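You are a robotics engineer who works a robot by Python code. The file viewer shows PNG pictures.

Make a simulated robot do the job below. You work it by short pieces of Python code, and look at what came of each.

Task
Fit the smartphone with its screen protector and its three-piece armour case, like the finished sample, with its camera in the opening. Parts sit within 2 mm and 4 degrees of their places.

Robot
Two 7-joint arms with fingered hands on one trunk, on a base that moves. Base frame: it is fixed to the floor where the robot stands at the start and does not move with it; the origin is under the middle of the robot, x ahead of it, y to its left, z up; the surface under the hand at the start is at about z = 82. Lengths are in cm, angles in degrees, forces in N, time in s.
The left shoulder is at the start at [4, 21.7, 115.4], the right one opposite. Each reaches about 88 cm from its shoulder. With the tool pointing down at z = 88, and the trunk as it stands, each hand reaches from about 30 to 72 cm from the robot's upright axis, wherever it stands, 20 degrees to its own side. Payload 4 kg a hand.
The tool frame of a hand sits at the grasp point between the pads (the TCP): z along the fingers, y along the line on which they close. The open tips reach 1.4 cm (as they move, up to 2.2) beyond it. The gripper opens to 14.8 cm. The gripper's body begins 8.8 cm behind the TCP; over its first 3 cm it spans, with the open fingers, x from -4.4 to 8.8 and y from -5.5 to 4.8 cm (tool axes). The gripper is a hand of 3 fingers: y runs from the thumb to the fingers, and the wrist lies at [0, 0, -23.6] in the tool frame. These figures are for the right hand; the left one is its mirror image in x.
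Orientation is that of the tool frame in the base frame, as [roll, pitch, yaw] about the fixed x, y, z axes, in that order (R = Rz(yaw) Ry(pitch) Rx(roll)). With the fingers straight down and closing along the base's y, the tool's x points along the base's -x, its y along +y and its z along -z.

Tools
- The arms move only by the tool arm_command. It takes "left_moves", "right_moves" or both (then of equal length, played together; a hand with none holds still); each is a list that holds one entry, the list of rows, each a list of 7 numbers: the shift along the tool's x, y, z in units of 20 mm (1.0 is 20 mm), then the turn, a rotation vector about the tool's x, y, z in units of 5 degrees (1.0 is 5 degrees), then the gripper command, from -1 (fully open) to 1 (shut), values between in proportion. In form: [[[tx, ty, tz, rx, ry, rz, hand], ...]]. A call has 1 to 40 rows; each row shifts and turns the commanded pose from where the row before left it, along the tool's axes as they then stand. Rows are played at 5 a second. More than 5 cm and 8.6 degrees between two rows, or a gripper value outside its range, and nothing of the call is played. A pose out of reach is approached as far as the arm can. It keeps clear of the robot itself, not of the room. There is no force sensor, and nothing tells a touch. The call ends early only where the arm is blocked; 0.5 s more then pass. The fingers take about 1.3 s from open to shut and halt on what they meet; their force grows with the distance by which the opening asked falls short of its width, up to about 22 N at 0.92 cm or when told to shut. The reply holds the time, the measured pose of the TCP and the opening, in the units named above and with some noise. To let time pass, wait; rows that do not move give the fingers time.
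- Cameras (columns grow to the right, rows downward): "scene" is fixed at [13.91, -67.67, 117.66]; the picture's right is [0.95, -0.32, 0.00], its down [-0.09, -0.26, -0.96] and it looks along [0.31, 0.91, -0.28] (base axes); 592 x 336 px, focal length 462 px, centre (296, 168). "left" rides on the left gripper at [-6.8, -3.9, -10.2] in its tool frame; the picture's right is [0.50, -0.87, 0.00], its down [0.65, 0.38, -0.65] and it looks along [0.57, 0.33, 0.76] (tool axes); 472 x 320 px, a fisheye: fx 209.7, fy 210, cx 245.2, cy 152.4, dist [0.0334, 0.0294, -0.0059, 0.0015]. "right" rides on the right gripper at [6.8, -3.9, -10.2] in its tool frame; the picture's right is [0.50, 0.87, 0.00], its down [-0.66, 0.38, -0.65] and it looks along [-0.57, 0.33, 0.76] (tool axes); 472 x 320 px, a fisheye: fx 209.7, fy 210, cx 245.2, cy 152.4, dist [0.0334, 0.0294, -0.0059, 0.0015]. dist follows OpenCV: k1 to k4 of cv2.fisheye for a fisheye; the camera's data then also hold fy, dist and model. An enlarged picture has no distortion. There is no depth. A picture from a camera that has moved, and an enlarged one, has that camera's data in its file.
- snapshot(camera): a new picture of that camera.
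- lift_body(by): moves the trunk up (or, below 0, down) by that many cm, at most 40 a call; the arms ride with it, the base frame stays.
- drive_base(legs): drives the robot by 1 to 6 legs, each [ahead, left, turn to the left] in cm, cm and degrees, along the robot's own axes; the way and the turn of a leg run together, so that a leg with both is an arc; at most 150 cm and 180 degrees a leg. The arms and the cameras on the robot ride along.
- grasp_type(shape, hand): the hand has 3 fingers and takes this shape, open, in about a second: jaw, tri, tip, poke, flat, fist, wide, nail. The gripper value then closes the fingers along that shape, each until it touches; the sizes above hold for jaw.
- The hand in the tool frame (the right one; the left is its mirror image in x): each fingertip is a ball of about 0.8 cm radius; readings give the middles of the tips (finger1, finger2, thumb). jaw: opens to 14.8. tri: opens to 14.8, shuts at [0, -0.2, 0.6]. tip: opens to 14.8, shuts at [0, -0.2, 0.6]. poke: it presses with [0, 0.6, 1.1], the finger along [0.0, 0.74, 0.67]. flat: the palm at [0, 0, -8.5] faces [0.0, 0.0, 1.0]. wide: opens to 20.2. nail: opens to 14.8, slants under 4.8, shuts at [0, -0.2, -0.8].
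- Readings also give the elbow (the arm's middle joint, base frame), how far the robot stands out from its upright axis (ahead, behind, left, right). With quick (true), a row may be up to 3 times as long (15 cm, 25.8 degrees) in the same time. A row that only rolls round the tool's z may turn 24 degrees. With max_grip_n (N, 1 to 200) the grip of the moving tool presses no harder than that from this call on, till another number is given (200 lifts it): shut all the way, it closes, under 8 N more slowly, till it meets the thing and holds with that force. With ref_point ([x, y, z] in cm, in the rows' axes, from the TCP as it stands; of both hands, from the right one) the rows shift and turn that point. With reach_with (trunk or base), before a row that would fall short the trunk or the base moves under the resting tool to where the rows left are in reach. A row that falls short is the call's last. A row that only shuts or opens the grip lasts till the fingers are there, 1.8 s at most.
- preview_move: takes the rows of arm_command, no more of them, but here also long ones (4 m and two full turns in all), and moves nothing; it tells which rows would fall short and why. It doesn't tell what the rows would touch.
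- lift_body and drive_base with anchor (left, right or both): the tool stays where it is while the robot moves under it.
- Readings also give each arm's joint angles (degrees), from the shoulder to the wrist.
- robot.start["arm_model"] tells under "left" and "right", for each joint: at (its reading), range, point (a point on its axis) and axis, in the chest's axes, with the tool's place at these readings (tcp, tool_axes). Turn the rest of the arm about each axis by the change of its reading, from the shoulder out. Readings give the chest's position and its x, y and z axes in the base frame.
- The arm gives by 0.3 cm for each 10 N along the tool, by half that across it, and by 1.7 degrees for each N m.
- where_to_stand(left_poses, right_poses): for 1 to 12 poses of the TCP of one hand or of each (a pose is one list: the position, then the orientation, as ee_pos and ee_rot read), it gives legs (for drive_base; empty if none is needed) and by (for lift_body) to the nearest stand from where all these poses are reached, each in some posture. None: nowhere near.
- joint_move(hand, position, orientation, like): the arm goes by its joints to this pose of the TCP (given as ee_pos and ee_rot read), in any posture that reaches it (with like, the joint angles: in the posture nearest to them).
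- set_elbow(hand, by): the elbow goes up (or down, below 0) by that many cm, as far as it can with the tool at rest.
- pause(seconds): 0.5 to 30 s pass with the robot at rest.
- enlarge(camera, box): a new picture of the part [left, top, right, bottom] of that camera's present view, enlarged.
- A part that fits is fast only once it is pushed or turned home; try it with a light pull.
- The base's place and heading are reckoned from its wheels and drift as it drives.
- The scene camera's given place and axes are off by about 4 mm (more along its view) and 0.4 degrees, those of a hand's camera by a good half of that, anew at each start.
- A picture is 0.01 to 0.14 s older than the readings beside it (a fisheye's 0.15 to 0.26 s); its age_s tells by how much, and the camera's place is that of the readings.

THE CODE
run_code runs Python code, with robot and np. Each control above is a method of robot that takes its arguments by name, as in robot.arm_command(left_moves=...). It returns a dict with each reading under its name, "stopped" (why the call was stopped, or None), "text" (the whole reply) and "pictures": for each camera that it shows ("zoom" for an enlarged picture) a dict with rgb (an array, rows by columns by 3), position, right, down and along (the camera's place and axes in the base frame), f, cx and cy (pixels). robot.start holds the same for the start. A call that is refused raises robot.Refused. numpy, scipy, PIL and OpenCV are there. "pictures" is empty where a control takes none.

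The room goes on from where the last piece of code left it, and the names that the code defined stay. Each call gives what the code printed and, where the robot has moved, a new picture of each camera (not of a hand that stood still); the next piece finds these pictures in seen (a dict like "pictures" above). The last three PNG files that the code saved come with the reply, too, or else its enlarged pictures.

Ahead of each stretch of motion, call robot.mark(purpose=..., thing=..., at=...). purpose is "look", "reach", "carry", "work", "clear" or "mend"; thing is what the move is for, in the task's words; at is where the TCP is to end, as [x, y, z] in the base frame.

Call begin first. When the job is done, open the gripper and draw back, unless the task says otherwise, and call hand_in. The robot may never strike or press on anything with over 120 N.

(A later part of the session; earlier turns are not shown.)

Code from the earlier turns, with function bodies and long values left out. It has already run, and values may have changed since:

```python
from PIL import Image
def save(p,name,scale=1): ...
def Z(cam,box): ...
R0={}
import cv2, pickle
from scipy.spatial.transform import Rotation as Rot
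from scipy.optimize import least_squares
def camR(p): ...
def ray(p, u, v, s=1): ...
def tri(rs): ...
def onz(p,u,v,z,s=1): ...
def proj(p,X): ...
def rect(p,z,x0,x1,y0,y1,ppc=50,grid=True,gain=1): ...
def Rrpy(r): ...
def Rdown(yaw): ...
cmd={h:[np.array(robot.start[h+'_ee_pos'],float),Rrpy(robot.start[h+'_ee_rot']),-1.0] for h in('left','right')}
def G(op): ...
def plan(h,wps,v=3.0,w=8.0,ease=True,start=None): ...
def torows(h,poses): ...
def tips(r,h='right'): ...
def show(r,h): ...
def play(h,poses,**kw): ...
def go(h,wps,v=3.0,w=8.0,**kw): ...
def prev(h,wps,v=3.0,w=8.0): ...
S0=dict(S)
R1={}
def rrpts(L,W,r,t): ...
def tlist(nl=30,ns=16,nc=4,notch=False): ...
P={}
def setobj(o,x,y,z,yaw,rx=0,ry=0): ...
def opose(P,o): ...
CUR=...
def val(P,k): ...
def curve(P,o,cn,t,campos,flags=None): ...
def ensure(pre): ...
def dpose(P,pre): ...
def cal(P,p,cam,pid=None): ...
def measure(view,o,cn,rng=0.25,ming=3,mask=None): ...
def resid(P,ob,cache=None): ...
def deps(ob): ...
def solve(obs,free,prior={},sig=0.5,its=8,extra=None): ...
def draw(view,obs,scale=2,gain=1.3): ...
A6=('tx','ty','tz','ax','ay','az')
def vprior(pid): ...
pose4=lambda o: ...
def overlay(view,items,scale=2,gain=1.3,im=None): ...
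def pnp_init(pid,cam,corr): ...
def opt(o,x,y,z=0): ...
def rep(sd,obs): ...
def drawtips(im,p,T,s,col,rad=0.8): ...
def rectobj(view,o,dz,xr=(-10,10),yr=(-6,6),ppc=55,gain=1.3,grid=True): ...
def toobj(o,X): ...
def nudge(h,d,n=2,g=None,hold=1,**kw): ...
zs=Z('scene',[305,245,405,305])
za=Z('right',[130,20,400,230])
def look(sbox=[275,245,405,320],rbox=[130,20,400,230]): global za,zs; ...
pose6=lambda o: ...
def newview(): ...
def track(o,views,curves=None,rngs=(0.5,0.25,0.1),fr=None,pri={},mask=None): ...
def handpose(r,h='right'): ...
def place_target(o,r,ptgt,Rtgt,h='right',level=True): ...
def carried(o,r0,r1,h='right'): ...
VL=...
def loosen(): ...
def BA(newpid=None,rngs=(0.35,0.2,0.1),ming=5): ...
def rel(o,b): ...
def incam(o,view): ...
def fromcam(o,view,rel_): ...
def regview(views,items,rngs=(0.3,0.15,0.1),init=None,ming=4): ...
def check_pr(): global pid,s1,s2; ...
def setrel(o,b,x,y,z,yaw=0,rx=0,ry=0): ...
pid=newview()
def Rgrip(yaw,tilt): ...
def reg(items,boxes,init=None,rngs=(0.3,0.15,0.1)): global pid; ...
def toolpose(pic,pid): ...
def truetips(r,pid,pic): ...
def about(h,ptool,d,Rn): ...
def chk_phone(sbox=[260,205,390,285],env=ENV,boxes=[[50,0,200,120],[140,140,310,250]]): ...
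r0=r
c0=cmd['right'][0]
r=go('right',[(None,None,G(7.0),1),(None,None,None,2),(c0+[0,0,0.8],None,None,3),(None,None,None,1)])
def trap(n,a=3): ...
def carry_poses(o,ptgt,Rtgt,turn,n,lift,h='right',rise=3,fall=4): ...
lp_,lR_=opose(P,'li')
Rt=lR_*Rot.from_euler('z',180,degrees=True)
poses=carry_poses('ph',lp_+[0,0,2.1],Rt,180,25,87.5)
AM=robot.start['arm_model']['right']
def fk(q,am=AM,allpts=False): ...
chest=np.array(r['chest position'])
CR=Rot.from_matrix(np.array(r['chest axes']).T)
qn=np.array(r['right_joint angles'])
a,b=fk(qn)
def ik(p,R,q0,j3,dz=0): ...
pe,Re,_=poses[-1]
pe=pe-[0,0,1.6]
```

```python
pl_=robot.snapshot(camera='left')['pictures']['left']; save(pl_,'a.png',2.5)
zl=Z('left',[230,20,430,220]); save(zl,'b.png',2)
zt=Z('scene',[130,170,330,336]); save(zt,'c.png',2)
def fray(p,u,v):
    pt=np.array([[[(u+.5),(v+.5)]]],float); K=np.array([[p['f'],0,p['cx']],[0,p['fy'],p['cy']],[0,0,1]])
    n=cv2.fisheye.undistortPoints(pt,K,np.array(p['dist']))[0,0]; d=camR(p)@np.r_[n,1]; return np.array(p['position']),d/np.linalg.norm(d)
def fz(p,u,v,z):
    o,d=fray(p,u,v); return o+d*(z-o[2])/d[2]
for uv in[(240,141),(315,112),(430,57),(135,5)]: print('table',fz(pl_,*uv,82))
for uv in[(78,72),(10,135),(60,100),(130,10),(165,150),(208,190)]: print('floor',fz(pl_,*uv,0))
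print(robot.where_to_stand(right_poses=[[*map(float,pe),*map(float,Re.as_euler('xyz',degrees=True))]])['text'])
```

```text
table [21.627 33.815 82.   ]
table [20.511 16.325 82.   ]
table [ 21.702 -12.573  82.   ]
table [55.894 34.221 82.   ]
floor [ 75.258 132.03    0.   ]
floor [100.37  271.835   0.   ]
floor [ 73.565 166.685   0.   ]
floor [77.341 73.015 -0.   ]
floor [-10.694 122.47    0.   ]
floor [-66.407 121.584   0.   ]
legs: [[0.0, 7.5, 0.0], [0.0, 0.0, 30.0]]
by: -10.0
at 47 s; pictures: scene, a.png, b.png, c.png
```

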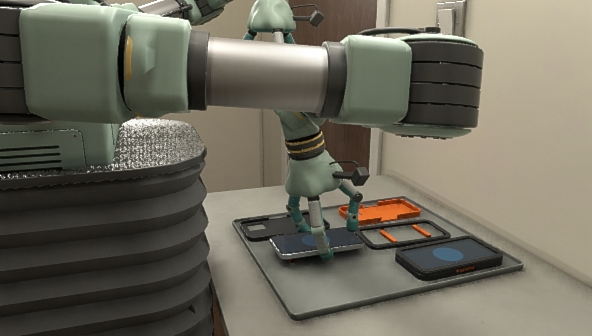

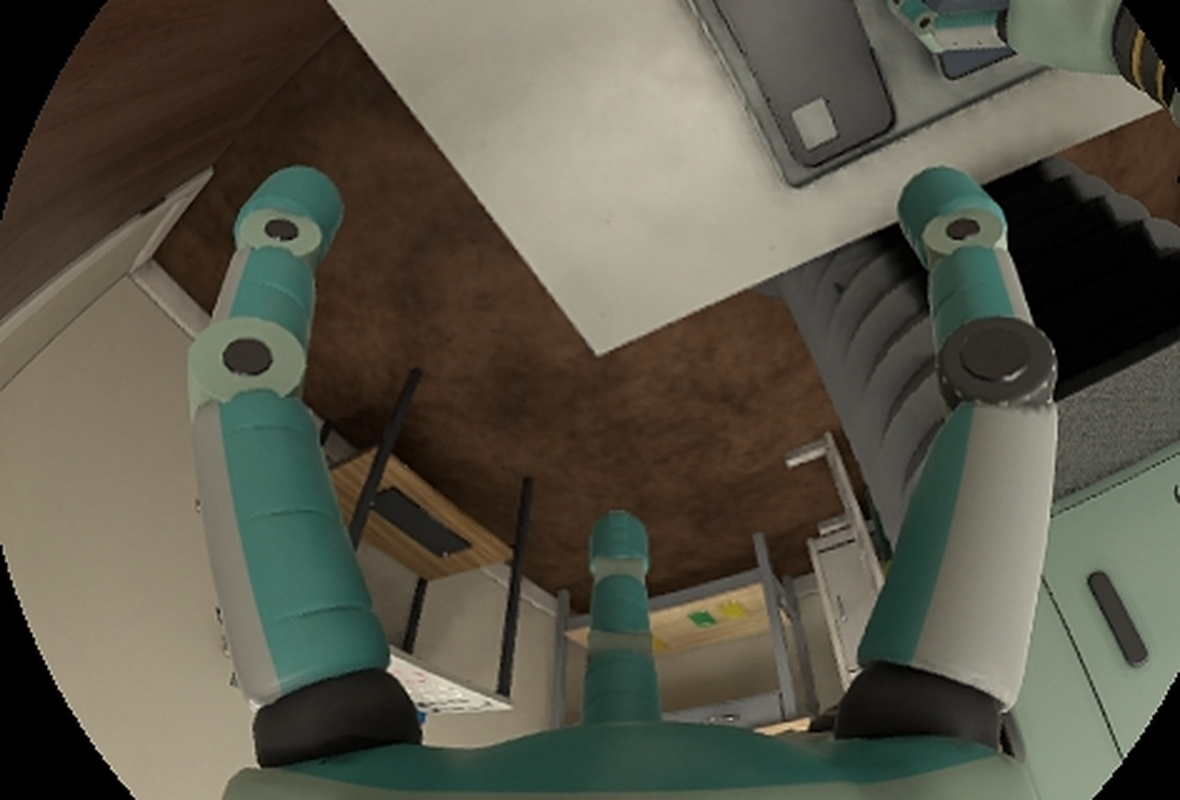

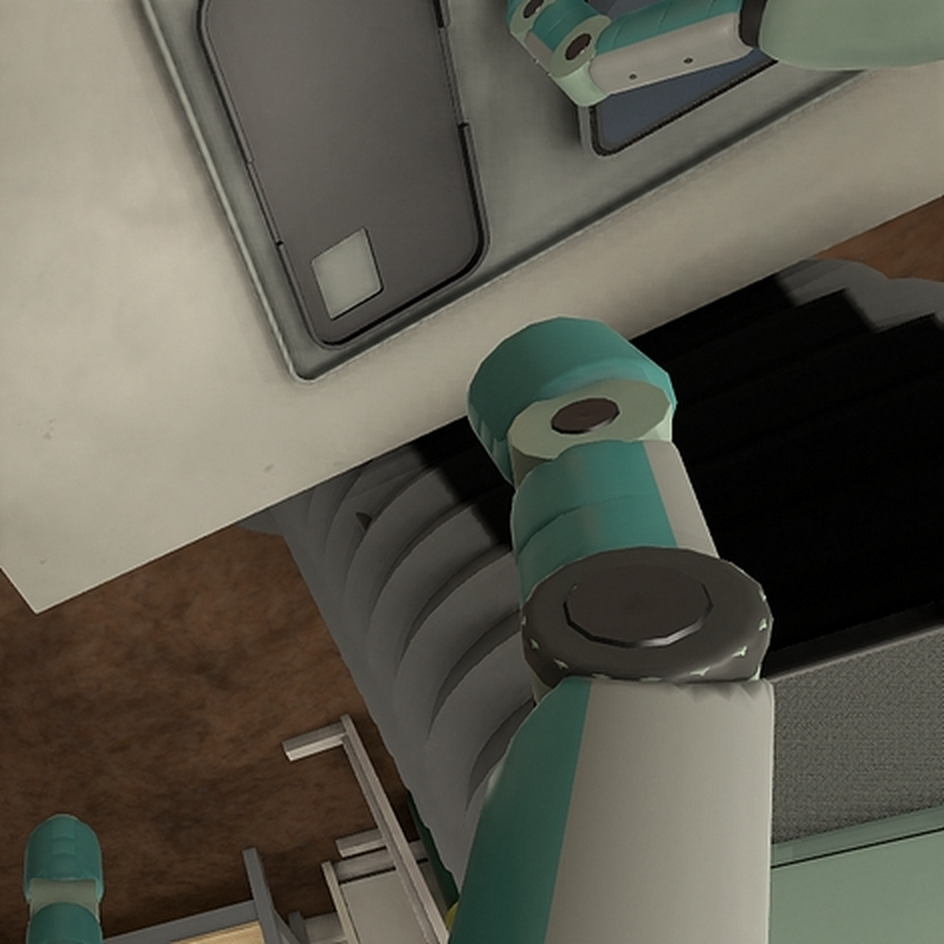

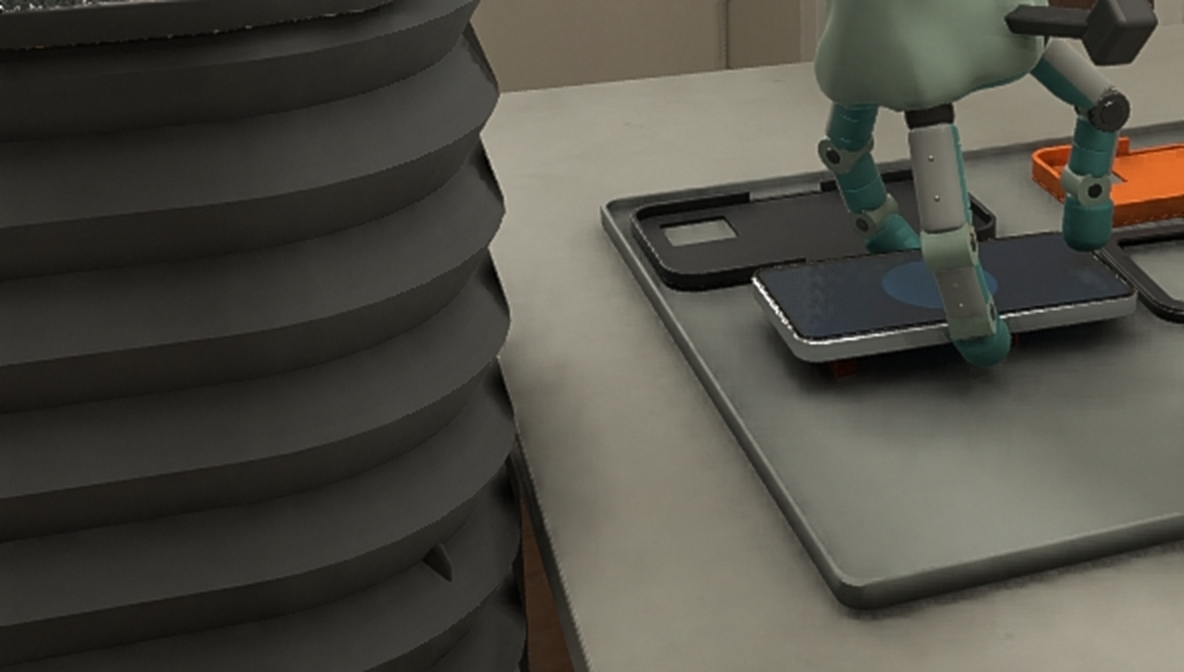

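```python
for z in(10,20,30,40): print(z,onz(zl,235,526,z,2),onz(zl,283,535,z,2))
def wts(p,R): return robot.where_to_stand(right_poses=[[*map(float,p),*map(float,R.as_euler('xyz',degrees=True))]])['text'].replace('\n',' ')
print('far',wts([72,-15,90],Rdown(0)))
print('far',wts([80,-15,90],Rdown(0)))
print('left',wts([55,20,90],Rdown(90)))
print('left',wts([55,30,90],Rdown(90)))
print('left',wts([40,40,90],Rdown(90)))
for dy,turn in((6,0),(8,0),(10,0),(12,0),(0,8),(5,6),(0,12)):
    Rb=Rot.from_euler('z',turn,degrees=True)
    p_=Rb.inv().apply(pe-[0,dy,0]); R_=Rb.inv()*Re
    q,c=ik(p_,R_,np.array([90,0,-100,50,-110,100,-160.]),-100); print(dy,turn,q.round(0),round(c,3))
for t in(2,4,6,8):
    Rt2=Rot.from_euler('y',t,degrees=True); c_=opt('li',0,0,0.5)
    q,c=ik(c_+Rt2.apply(pe-c_),Rt2*Re,np.array([90,0,-100,50,-110,100,-160.]),-100); print('tilt',t,q.round(0),round(c,3))
    Rt2=Rt2.inv()
    q,c=ik(c_+Rt2.apply(pe-c_),Rt2*Re,np.array([90,0,-100,50,-110,100,-160.]),-100); print('tilt',-t,q.round(0),round(c,3))
```

```text
10 [-27.289  21.66   10.   ] [-33.671  14.487  10.   ]
20 [-20.553  21.378  20.   ] [-26.35   14.863  20.   ]
30 [-13.817  21.097  30.   ] [-19.028  15.24   30.   ]
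40 [-7.08  20.815 40.   ] [-11.706  15.616  40.   ]
far legs: [[0.0, 0.0, 60.0]] by: -10.0
far legs: [[0.0, 0.0, 60.0]] by: -10.0
left legs: [[0.0, 7.5, 0.0], [0.0, 0.0, 30.0]] by: -10.0
left legs: [[0.0, 0.0, 60.0]] by: -10.0
left legs: [[-7.5, 37.5, 0.0]] by: 0.0
6 0 [  84.  -15. -100.   20. -115.  118. -188.] 0.0
8 0 [  85.   -8. -100.   31. -114.  116. -182.] 0.0
10 0 [  85.   -4. -100.   37. -113.  115. -180.] 0.0
12 0 [  85.   -0. -100.   42. -113.  114. -179.] 0.0
0 8 [  84.   -9. -100.   26. -112.  115. -178.] 0.0
5 6 [  85.   -1. -100.   40. -111.  113. -173.] 0.0
0 12 [  85.    0. -100.   40. -109.  111. -168.] 0.0
tilt 2 [  83.  -23. -100.   11. -113.  115. -187.] 1.689
tilt -2 [  83.  -24. -100.   11. -114.  113. -186.] 0.472
tilt 4 [  83.  -23. -100.   11. -113.  116. -188.] 2.587
tilt -4 [  83.  -24. -100.   11. -115.  112. -185.] 0.147
tilt 6 [  83.  -22. -100.   11. -112.  116. -188.] 3.68
tilt -6 [  83.  -24. -100.   11. -115.  112. -184.] 0.007
tilt 8 [  83.  -22. -100.   11. -112.  117. -189.] 4.971
tilt -8 [  84.  -18. -100.   26. -114.  107. -173.] 0.0
at 47 s; pictures: scene
```

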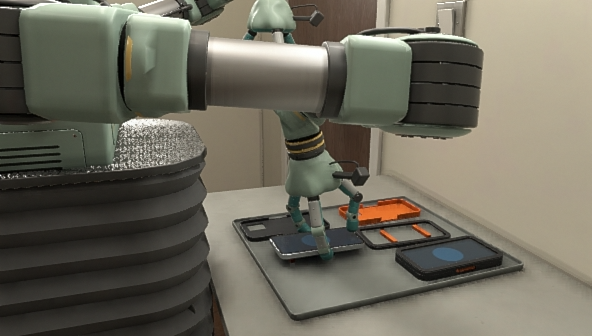

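```python
qt=cal(P,zt,'scene')
for uv in[(588,668),(545,520),(517,430)]: print('table edge',onz(qt,*uv,82.0,2))
zp=Z('scene',[60,100,230,200]); save(zp,'a.png',2); qp=cal(P,zp,'scene')
for z in(98,100,102,104,106):
    print(z,'left cam plate edge',onz(zl,768,672,z,2),onz(zl,940,608,z,2))
def ztop(z): return [onz(qp,*uv,z,2).round(1).tolist() for uv in [(1020,290),(900,400),(700,450),(400,480),(900,170),(700,130)]]
for z in(98,100,102,104): print(z,ztop(z))
zr=Z('right',[330,100,472,240]); save(zr,'b.png',1.5)
```

```text
table edge [ 21.807 -19.274  82.   ]
table edge [ 21.908 -10.723  82.   ]
table edge [21.918 -4.249 82.   ]
98 left cam plate edge [13.61   1.755 98.   ] [14.425 -3.807 98.   ]
100 left cam plate edge [ 16.706   3.357 100.   ] [ 17.443  -1.676 100.   ]
102 left cam plate edge [ 19.802   4.959 102.   ] [ 20.462   0.455 102.   ]
104 left cam plate edge [ 22.898   6.56  104.   ] [ 23.481   2.586 104.   ]
106 left cam plate edge [ 25.994   8.162 106.   ] [ 26.499   4.717 106.   ]
98 [[25.3, 16.4, 98.0], [20.9, 5.7, 98.0], [16.1, 2.7, 98.0], [9.7, 2.3, 98.0], [24.0, 34.9, 98.0], [18.1, 44.5, 98.0]]
100 [[24.1, 7.9, 100.0], [20.2, -1.8, 100.0], [15.8, -4.5, 100.0], [10.1, -4.8, 100.0], [23.0, 24.5, 100.0], [17.7, 33.1, 100.0]]
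102 [[23.0, -0.7, 102.0], [19.5, -9.2, 102.0], [15.6, -11.6, 102.0], [10.6, -12.0, 102.0], [22.0, 14.1, 102.0], [17.3, 21.7, 102.0]]
104 [[21.9, -9.3, 104.0], [18.8, -16.7, 104.0], [15.4, -18.8, 104.0], [11.0, -19.1, 104.0], [21.0, 3.6, 104.0], [16.9, 10.3, 104.0]]
at 47 s; pictures: a.png, b.png
```

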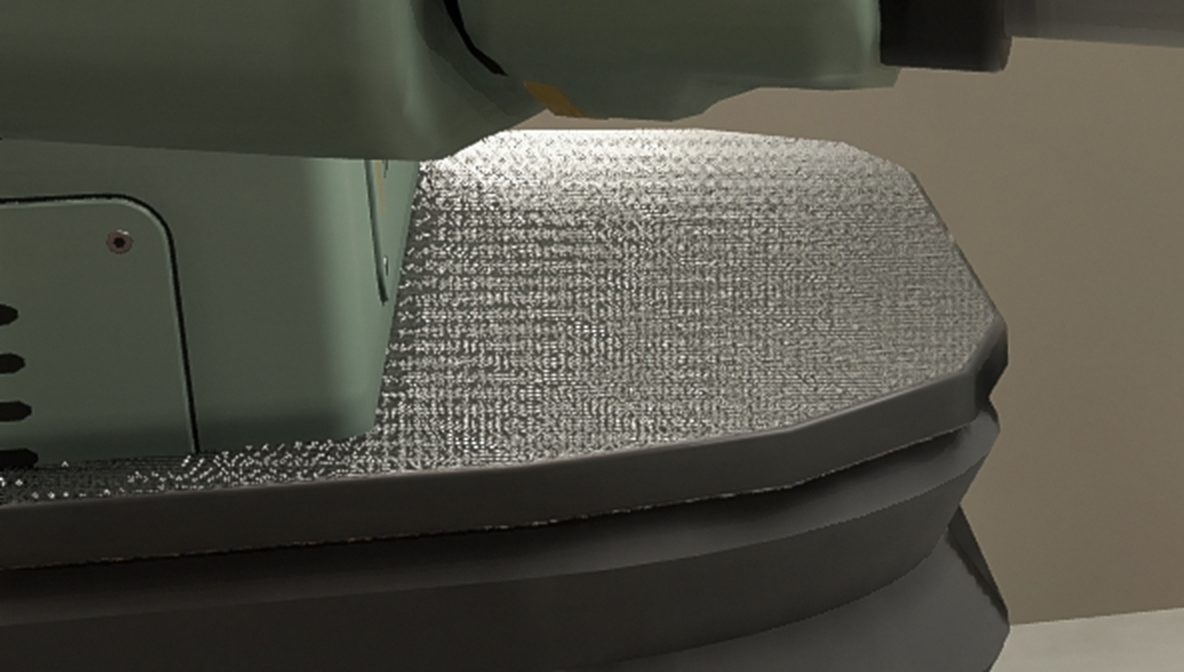

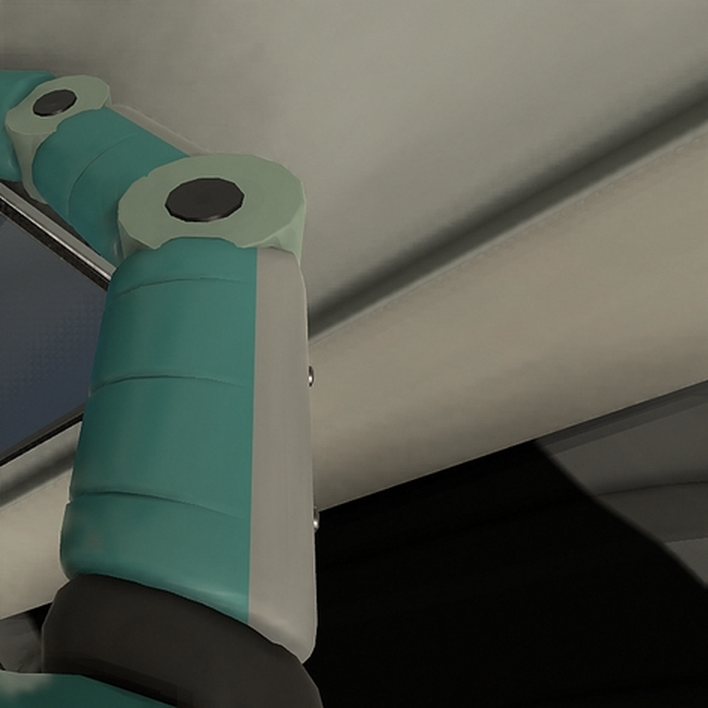

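```python
for dx,dy,turn in((-3,3,20),(-3,3,24),(-3,0,24)):
    Rb=Rot.from_euler('z',turn,degrees=True)
    q,c=ik(Rb.inv().apply(pe-[dx,dy,0]),Rb.inv()*Re,np.array([90,0,-100,50,-110,100,-160.]),-100); print(dx,dy,turn,q.round(0),round(c,3))
phc=incam('ph',(za,'right',pid))
r=go('right',[(cmd['right'][0]+[0,0,2.8],None,None,3)])
rA=r
r=robot.drive_base(legs=[[-3.5,2.0,22]]); print(r['text']); rB=r
```

```text
-3 3 20 [  86.   16. -100.   51. -108.  109. -165.] 0.0
-3 3 24 [  86.   24. -100.   58. -107.  107. -160.] 0.0
-3 0 24 [  86.   18. -100.   52. -107.  108. -161.] 0.0
right t 48.2 stopped None pos [41.92, -2.44, 88.14] rot [-165.1, 0.1, -87.6] err [-0.03 -0.22  0.19] [ 0.1  0.1 -0. ] open 7.29 
  tips [[3.99, 2.15, 0.6], [-4.09, 2.21, 0.56], [-0.04, -4.35, 0.5]] J [89.6, 17.9, -98.4, 122.9, -142.8, 104.7, 71.2]
clock: 53.2
left_ee_pos: [24.16, 36.83, 108.67]
left_ee_rot: [-179.8, -0.2, -158.1]
left_opening: 14.8
left_shape: jaw
left_fingertips: [[-7.11, 4.18, 0.57], [7.08, 4.15, 0.61], [-0.03, -8.18, 0.62]]
left_joint angles: [109.6, 48.9, -81.0, 118.5, -114.4, 130.9, -63.9]
left_elbow: [4.77, 55.53, 124.83]
right_ee_pos: [35.7, 14.86, 88.14]
right_ee_rot: [-165.1, -0.1, -65.8]
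right_opening: 7.29
right_shape: jaw
right_fingertips: [[3.99, 2.15, 0.6], [-3.97, 2.35, 0.56], [-0.04, -4.35, 0.5]]
right_joint angles: [89.6, 17.9, -98.4, 122.9, -142.7, 104.7, 71.2]
right_elbow: [44.01, -11.6, 114.84]
trunk travel left (down, up): [-32.5, 18.1]
robot x, y, heading: [-3.67, 0.98, 21.7]
stands out: [48.7, 27.6, 54.2, 36.3]
chest position: [-3.55, 1.66, 115.36]
chest axes: [[0.9285, 0.3712, -0.0038], [-0.3712, 0.9285, -0.0015], [0.003, 0.0028, 1.0]]
at 53 s; pictures: scene, right, left
```

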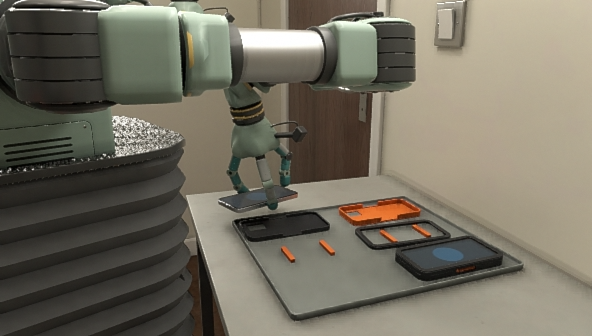

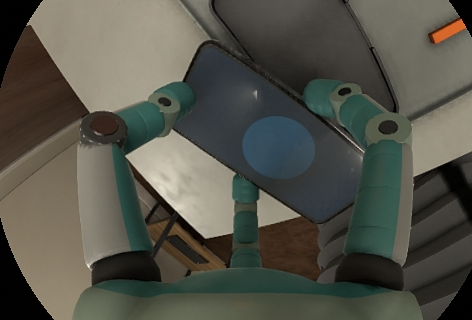

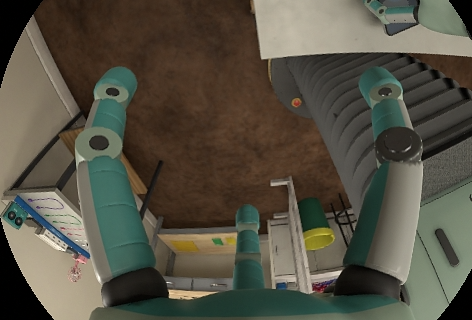

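```python
def rebase(h,rA,rB):
    a,A=handpose(rA,h); b,B=handpose(rB,h); D=Rot.from_euler('z',rB['robot x, y, heading'][2]-rA['robot x, y, heading'][2],degrees=True)
    cmd[h][0]=b+D.apply(cmd[h][0]-a); cmd[h][1]=D*cmd[h][1]
rebase('right',rA,rB); rebase('left',rA,rB); show(r,'right')
look([205,165,325,245])
pid=newview(); zb=Z('right',[200,0,420,130])
fromcam('ph',(za,'right',pid),phc)
Image.fromarray(overlay((zb,'right',pid),[('sh','sh.out'),('sh','sh.topi')],gain=1.4)).save('c.png')
Image.fromarray(overlay((zs,'scene',None),[('ph','ph.scr'),('ph','ph.circ')],gain=1.4)).save('a.png')
Image.fromarray(overlay((za,'right',pid),[('ph','ph.scr'),('ph','ph.circ')],gain=1.4)).save('b.png')
```

```text
right t 53.2 stopped None pos [35.7, 14.86, 88.14] rot [-165.1, -0.1, -65.8] err [ 0.05 -0.21  0.19] [-0.1  0.1  0.2] open 7.29 
  tips [[3.99, 2.15, 0.6], [-3.97, 2.35, 0.56], [-0.04, -4.35, 0.5]] J [89.6, 17.9, -98.4, 122.9, -142.7, 104.7, 71.2]
at 53 s; pictures: c.png, a.png, b.png
```

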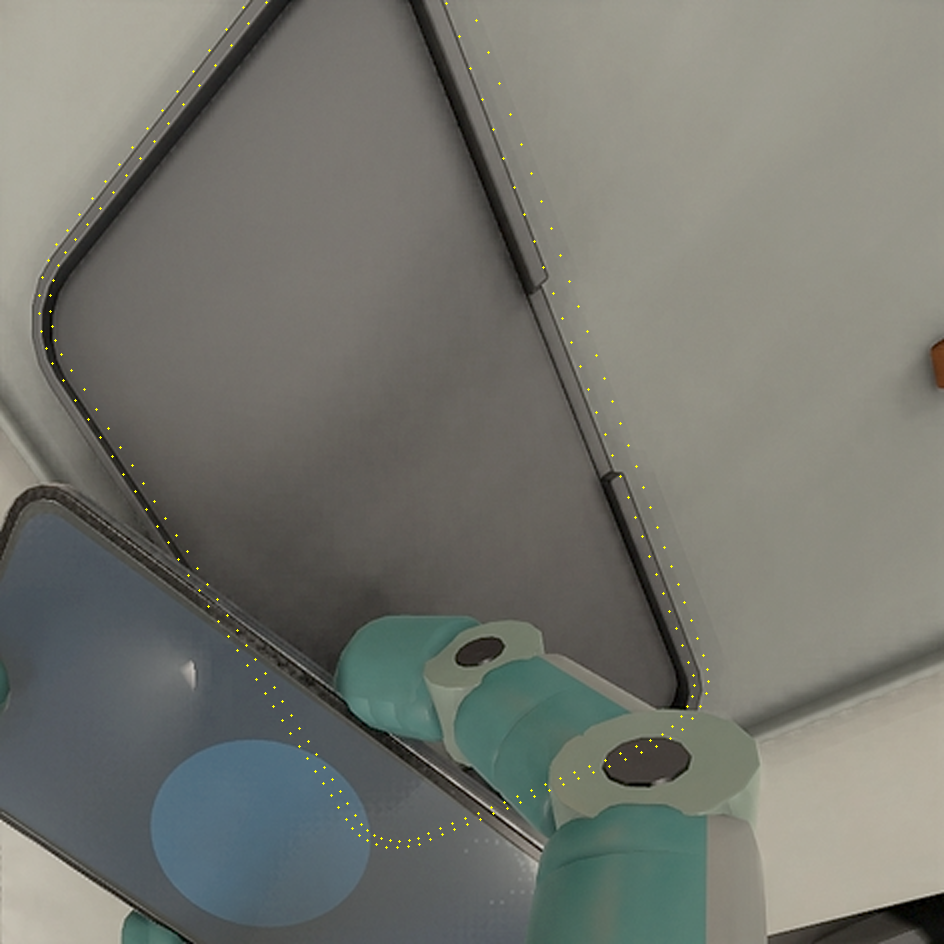

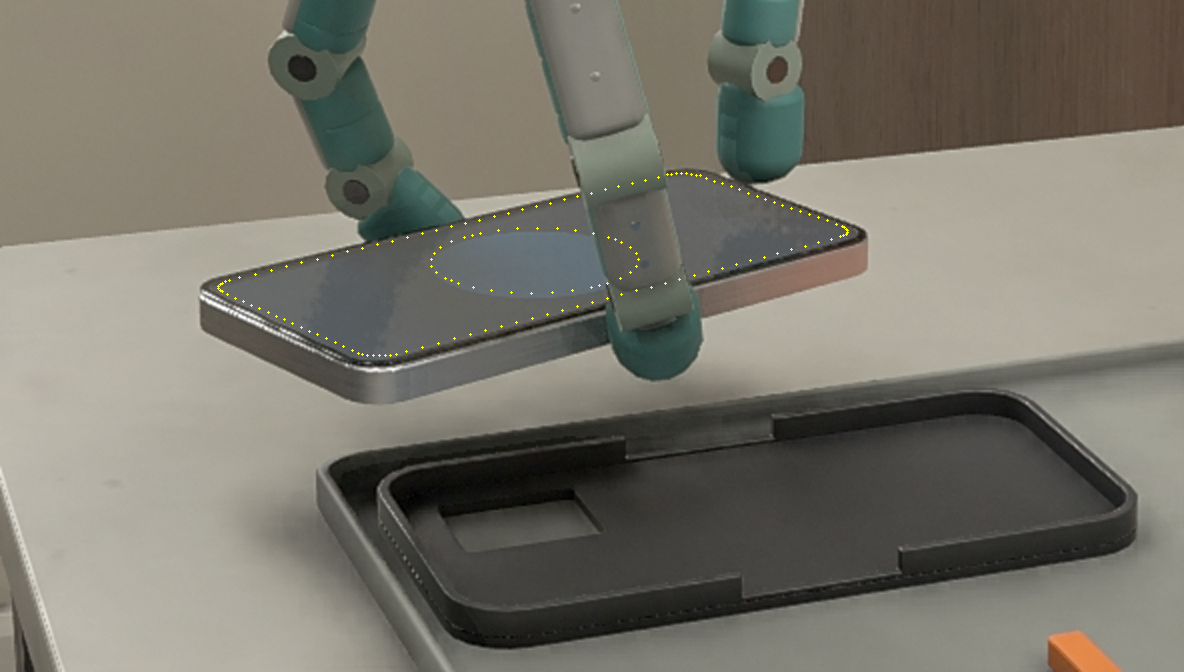

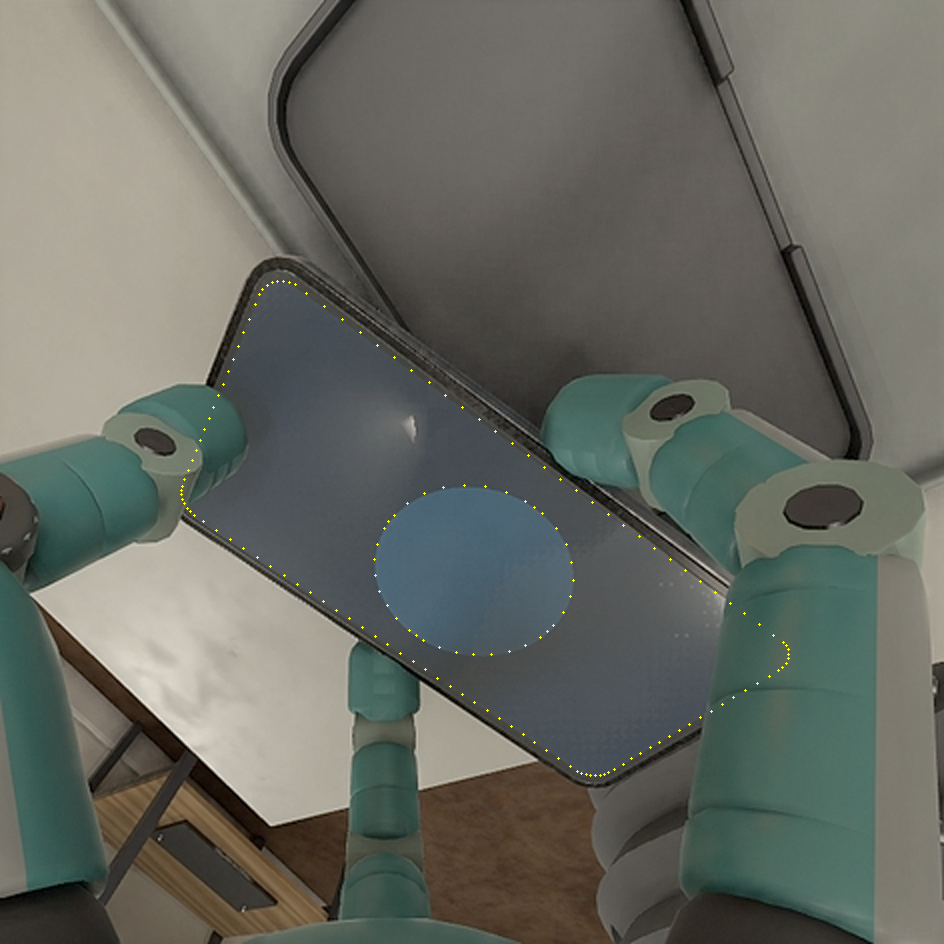

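```python
poses=carry_poses('ph',lp_+[0,0,2.1],Rt,158,23,87.6,rise=1)
poses.append(poses[-1])
t=robot.preview_move(right_moves=[torows('right',poses)])['text']; print(t); print(np.abs(np.array(torows('right',poses))).max(0))
if t.startswith('every row'):
    robot.mark(purpose='carry',thing='smartphone (into the liner)',at=[float(x) for x in poses[-1][0]-[0,0,2]])
    r=play('right',poses)
    look([325,165,445,245])
```

```text
every row is in reach
right fingertips at the last pose, as now bent (base frame): [[57.9, 12.6, 85.0], [58.4, 4.6, 85.1], [51.9, 8.3, 86.9]]
[0.45  0.652 0.301 0.015 0.434 1.458 0.054]
right t 58.3 stopped None pos [56.13, 8.39, 86.14] rot [-163.3, 0.8, 93.0] err [ 0.18 -0.37  0.02] [-0.3  0.   0.3] open 7.33 
  tips [[4.0, 2.33, 0.57], [-3.97, 2.35, 0.56], [-0.04, -4.35, 0.5]] J [93.1, 16.2, -114.8, 51.0, -91.7, 102.3, -163.8]
at 58 s; pictures: scene, right, a.png, b.png
```

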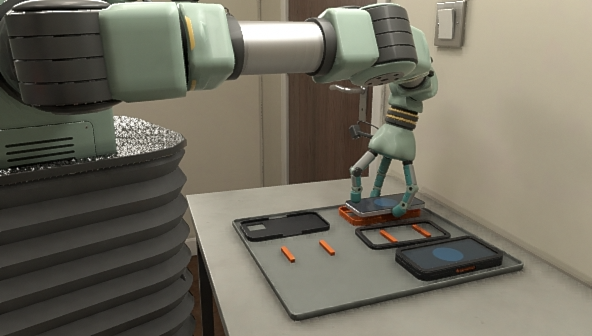

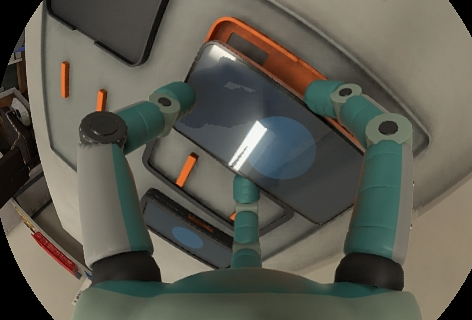

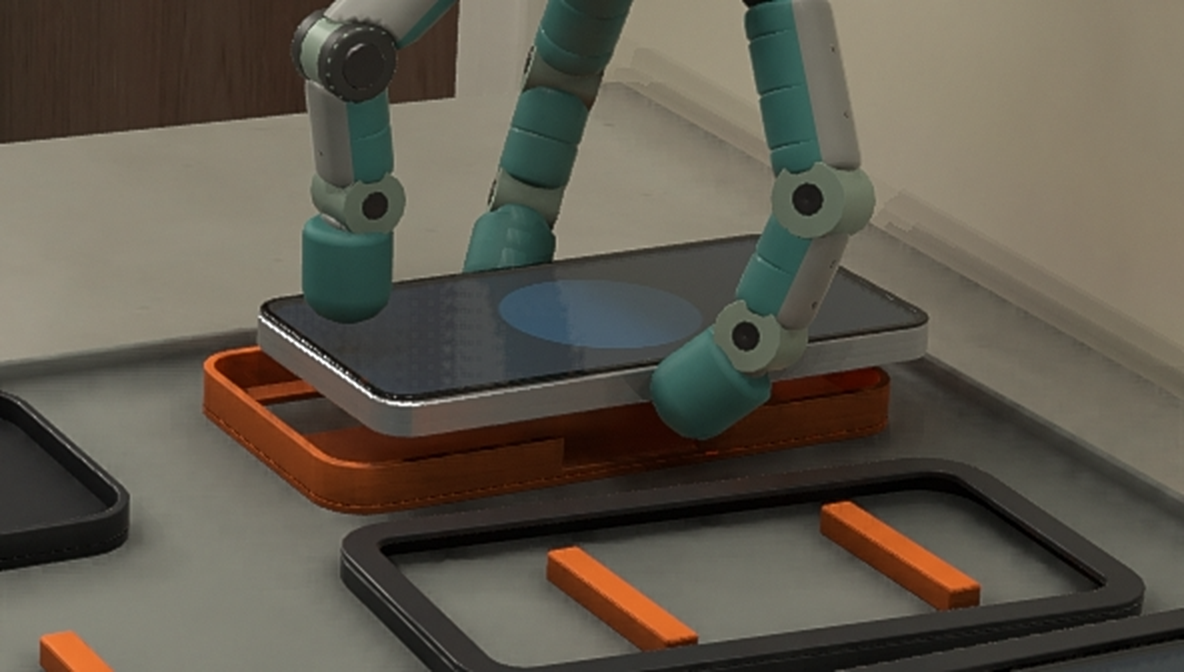

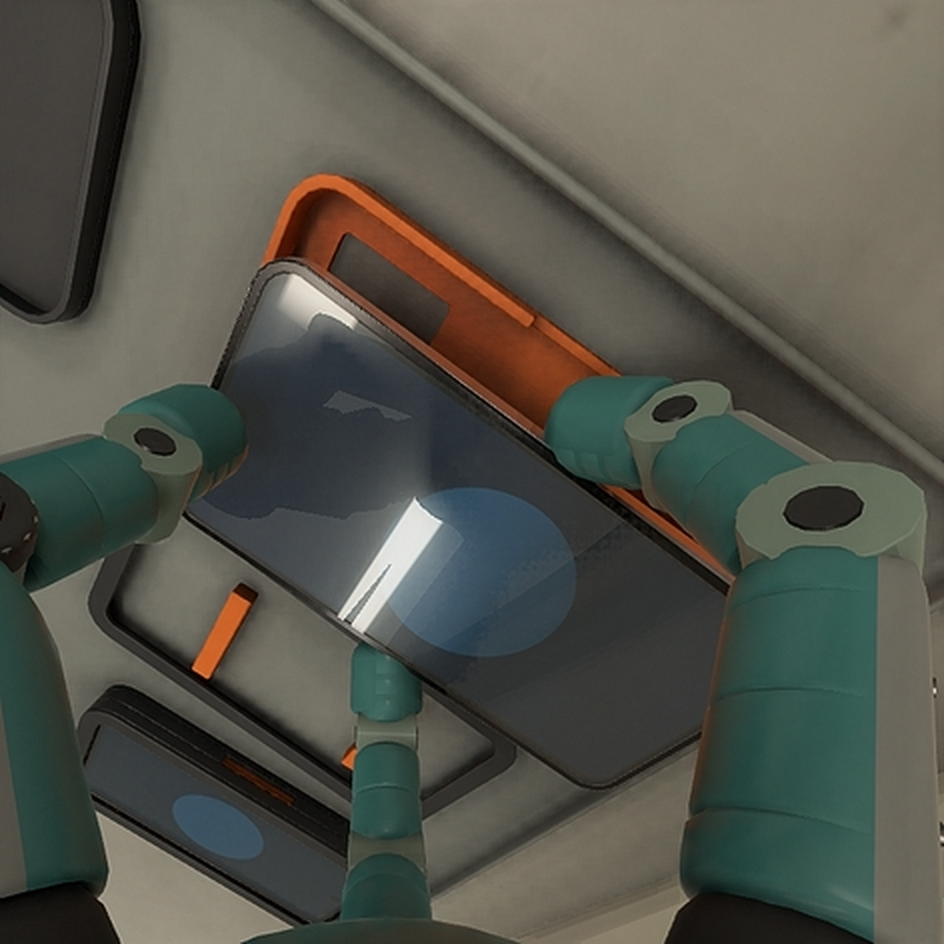

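```python
pid=newview(); zb=Z('right',[40,0,200,110]); zd=Z('right',[130,120,310,270]); ze=Z('right',[185,5,335,125])
ENV2=[('li','li.out'),('sh','sh.out'),('fr','fr.out'),('fr','fr.in'),('sa','ph.circ')]
def notunder(o,view,margin=0.15,bottom=0.85):
    """mask: model points not hidden by held object o"""
    q=cal(P,*view); X,_,_=curve(P,o,'pr.out',tlist(),q['position']); X=np.vstack([X,X-[0,0,bottom]])
    hull=cv2.convexHull(proj(q,X).astype(np.float32))
    def m(Xs,t):
        ppc=q['f']/np.linalg.norm(q['position']-Xs,axis=1).mean()
        return np.array([cv2.pointPolygonTest(hull,(float(u),float(v)),True)<-margin*ppc for u,v in proj(q,Xs)])
    return m
def regview2(views,items,held,heldc,rngs=(0.5,0.3,0.15,0.1),ming=4,sg=0.3):
    pid=views[0][2]
    for rng in rngs:
        if heldc is not None: fromcam(held,views[0],heldc)
        ob=[measure(v,o,cn,rng,ming=ming if cn!='ph.circ' else 2,mask=notunder(held,v) if held else None) for v in views for o,cn in items]
        solve(ob,[pid+'.'+a for a in A6],{pid+'.'+a:(0,sg) for a in A6},its=6)
    print(pid,np.array([P[pid+'.'+a] for a in A6]),[(b['cn'],len(b['t']),float(np.median(np.abs(resid(P,b))).round(2))) for b in ob if len(b['t'])])
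    if heldc is not None: fromcam(held,views[0],heldc)
    return ob
ob=regview2([(za,'right',pid),(zb,'right',pid),(zd,'right',pid),(ze,'right',pid)],ENV2,'ph',phc)
rel('ph','li')
sl=Z('scene',[335,185,430,230])
ob2=track('ph',[(sl,'scene',None),(za,'right',pid)],['ph.circ','ph.scr'],rngs=(0.2,0.12,0.08)); rel('ph','li')
Image.fromarray(overlay((sl,'scene',None),[('ph','ph.scr'),('ph','ph.circ'),('li','li.out')],gain=1.4)).save('a.png')
Image.fromarray(overlay((za,'right',pid),[('ph','ph.scr'),('li','li.out'),('li','li.topi'),('fr','fr.in'),('sa','ph.circ')],im=draw((za,),ob+ob2,gain=1.4))).save('b.png')
```

```text
v17 [-0.005  0.446 -0.036  0.64  -0.417  0.787] [('li.out', 15, 0.19), ('sh.out', 20, 0.12), ('fr.out', 56, 0.26), ('fr.in', 12, 0.12), ('ph.circ', 40, 0.11), ('sh.out', 20, 0.06), ('fr.out', 43, 0.33), ('fr.in', 12, 0.24), ('ph.circ', 40, 0.15), ('li.out', 14, 0.34)]
ph in li [ 0.257 -1.066  2.147] [ -0.056  -0.245 178.86 ]
ph {'x': (58.295, 0.008), 'y': (8.283, 0.005), 'z': (85.696, 0.007), 'yaw': (-178.438, 0.106), 'rx': (0.002, 0.134), 'ry': (0.2, 0.079)} [(3, 0.38), (10, 0.18), (34, 0.21), (42, 0.09)]
ph in li [ 0.352 -1.054  2.149] [  0.002   0.2   179.058]
at 58 s; pictures: a.png, b.png
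```

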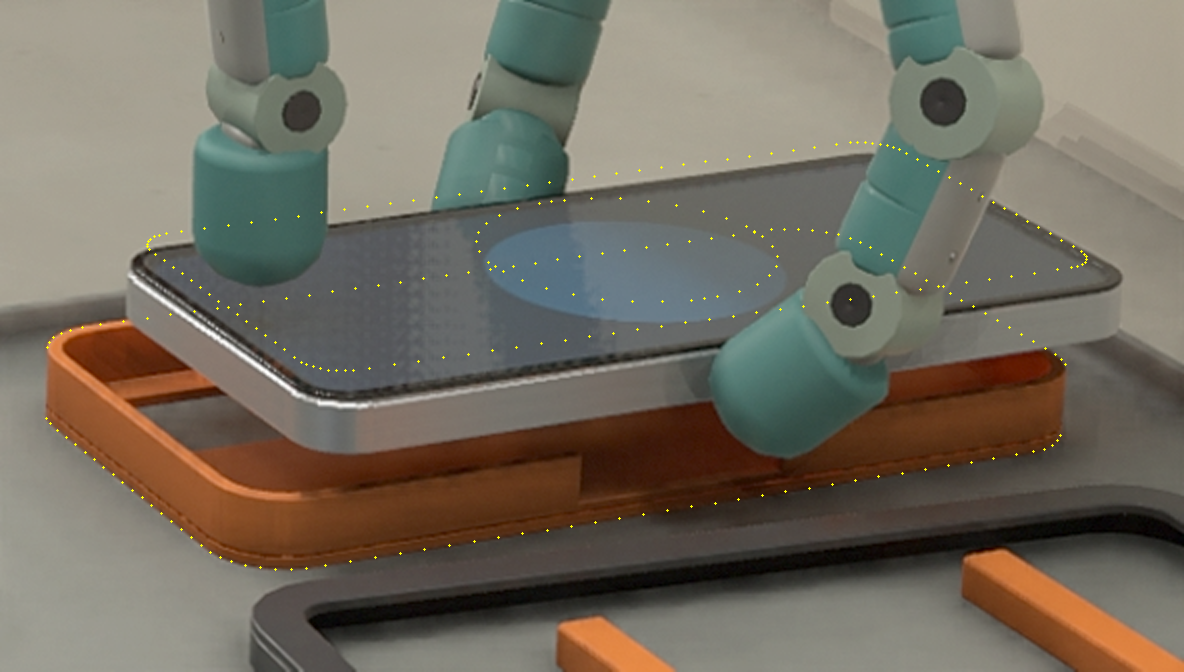

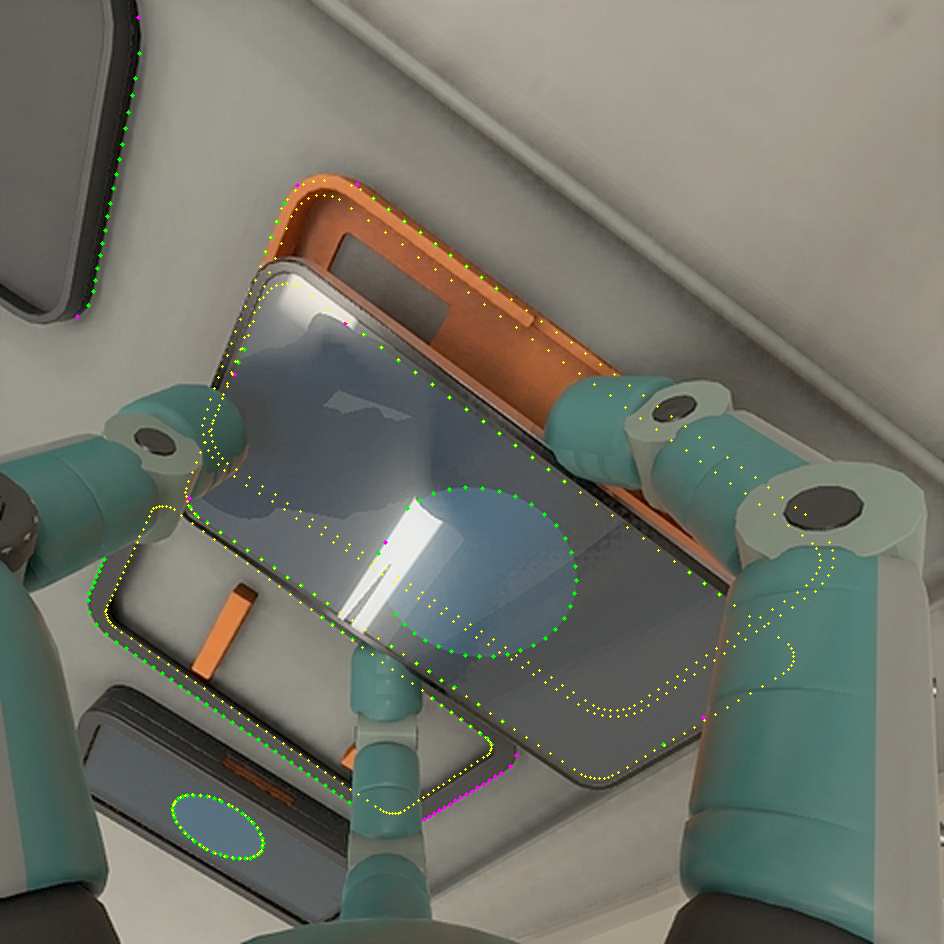

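```python
CUR['bar.out']=dict(L='bar.L',W='bar.W',r='bar.r',z1=0,z0='bar.h',ch=(1,0,-1),pol=-1)
P.update({'bar.L':4.9,'bar.W':0.8,'bar.r':0.05,'bar.h':0.7})
setobj('b1',53.75,-1.6,83.1,92.5); setobj('b2',60.8,-1.3,83.1,92.5)
zr_=Z('scene',[272,228,352,273])
a=onz(cal(P,zr_,'scene'),(289-272)*14.8,(254-228)*14.8,83.0,2); print(a)
setobj('b3',35.9,-2.35,83.1,92.5); setobj('b4',42.9,-2.05,83.1,92.5)
bv=[(S0['frame'],'scene',None),(R0['frame'],'right','v0'),(R1['frame'],'right','v1'),(VL[-2][0][0],'right','v3')]
for rng in(0.5,0.25,0.1):
    ob=[measure(v,o,'bar.out',rng,ming=6) for v in bv for o in('b1','b2')]
    sd=solve(ob,pose4('b1')+pose4('b2')+(['bar.L','bar.W','bar.h'] if rng<0.3 else []),{},its=6)
rep(sd,ob)
for rng in(0.8,0.4,0.15):
    ob=[measure((zr_,'scene',None),o,'bar.out',rng,ming=6) for o in('b3','b4')]
    P['b3.z']=P['b4.z']=P['b1.z']
    sd=solve(ob,['b3.x','b3.y','b4.x','b4.y'],{},its=6)
print(); rep(sd,ob)
def joint(held,hviews,sviews,env,hc,rngs=(0.4,0.25,0.15,0.1),sg=0.3,extra_free=[],envscene=[]):
    pid=hviews[0][2]
    for rng in rngs:
        ob=[measure(v,o,cn,rng,ming=4 if cn!='ph.circ' else 2,mask=notunder(held,v)) for v in hviews for o,cn in env]
        ob+=[measure(v,o,cn,rng,ming=4,mask=notunder(held,v)) for v in sviews for o,cn in envscene]
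        ob+=[measure(v,held,cn,rng if v[1]=='scene' or cn=='ph.circ' else min(rng,0.15),ming=1.5) for v in [hviews[0]]+sviews for cn in hc if rng<0.3 or cn!='ph.scr']
        solve(ob,[pid+'.'+a for a in A6]+pose6(held)+extra_free,{pid+'.'+a:(0,sg) for a in A6},its=6)
    print(pid,np.array([P[pid+'.'+a] for a in A6]),[(b['o'],b['cn'],len(b['t']),float(np.median(np.abs(resid(P,b))).round(2))) for b in ob if len(b['t'])])
    return ob
P['ph.z']-=0.3; P[pid+'.ty']+=0.2; P[pid+'.tz']+=0.22
hv=[(za,'right',pid),(zb,'right',pid),(zd,'right',pid),(ze,'right',pid)]
ENV3=[('sh','sh.out'),('fr','fr.out'),('sa','ph.circ'),('b1','bar.out'),('b3','bar.out'),('b4','bar.out')]
ob=joint('ph',hv,[(sl,'scene',None)],ENV3,['ph.circ','ph.scr'])
rel('ph','li')
Image.fromarray(overlay((sl,'scene',None),[('ph','ph.scr'),('ph','ph.circ')],gain=1.4)).save('a.png')
Image.fromarray(overlay((za,'right',pid),[('ph','ph.scr'),('li','li.out'),('li','li.topi'),('fr','fr.in'),('sa','ph.circ')],im=draw((za,),ob,gain=1.4))).save('b.png')
Image.fromarray(overlay((zb,'right',pid),[('sh','sh.out'),('b3','bar.out'),('b4','bar.out')],gain=1.4)).save('c.png')
```

```text
[34.838 -2.7   83.   ]
b1.x 53.818 0.006 | b1.y -1.616 0.007 | b1.z 83.084 0.009 | b1.yaw 92.531 0.106 | b2.x 60.846 0.009 | b2.y -1.292 0.01 | b2.z 83.083 0.009 | b2.yaw 92.428 0.163 | bar.L 4.761 0.009 | bar.W 0.738 0.009 | bar.h 0.631 0.011 | 
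('scene', None) b1 bar.out 82 0.15 ; ('scene', None) b2 bar.out 86 0.1 ; ('right', 'v0') b1 bar.out 100 0.08 ; ('right', 'v0') b2 bar.out 97 0.04 ; ('right', 'v1') b1 bar.out 81 0.11 ; ('right', 'v1') b2 bar.out 108 0.09 ; ('right', 'v3') b1 bar.out 108 0.23 ; 
b3.x 35.662 0.128 | b3.y -2.345 2.997 | b4.x 42.291 0.004 | b4.y -3.314 0.024 | 
('scene', None) b3 bar.out 1 0.0 ; ('scene', None) b4 bar.out 22 0.08 ; v17 [ 0.009  0.45   0.155  0.629 -0.687  0.489] [('sh', 'sh.out', 19, 0.07), ('fr', 'fr.out', 55, 0.14), ('sa', 'ph.circ', 40, 0.09), ('b1', 'bar.out', 108, 0.23), ('sh', 'sh.out', 22, 0.08), ('b4', 'bar.out', 2, 0.14), ('fr', 'fr.out', 55, 0.19), ('sa', 'ph.circ', 40, 0.14), ('b1', 'bar.out', 108, 0.33), ('ph', 'ph.circ', 36, 0.19), ('ph', 'ph.scr', 29, 0.81), ('ph', 'ph.circ', 39, 0.17), ('ph', 'ph.scr', 29, 0.93)]
ph in li [ 0.395 -1.249  1.845] [  0.851   0.463 174.781]
at 58 s; pictures: a.png, b.png, c.png
```

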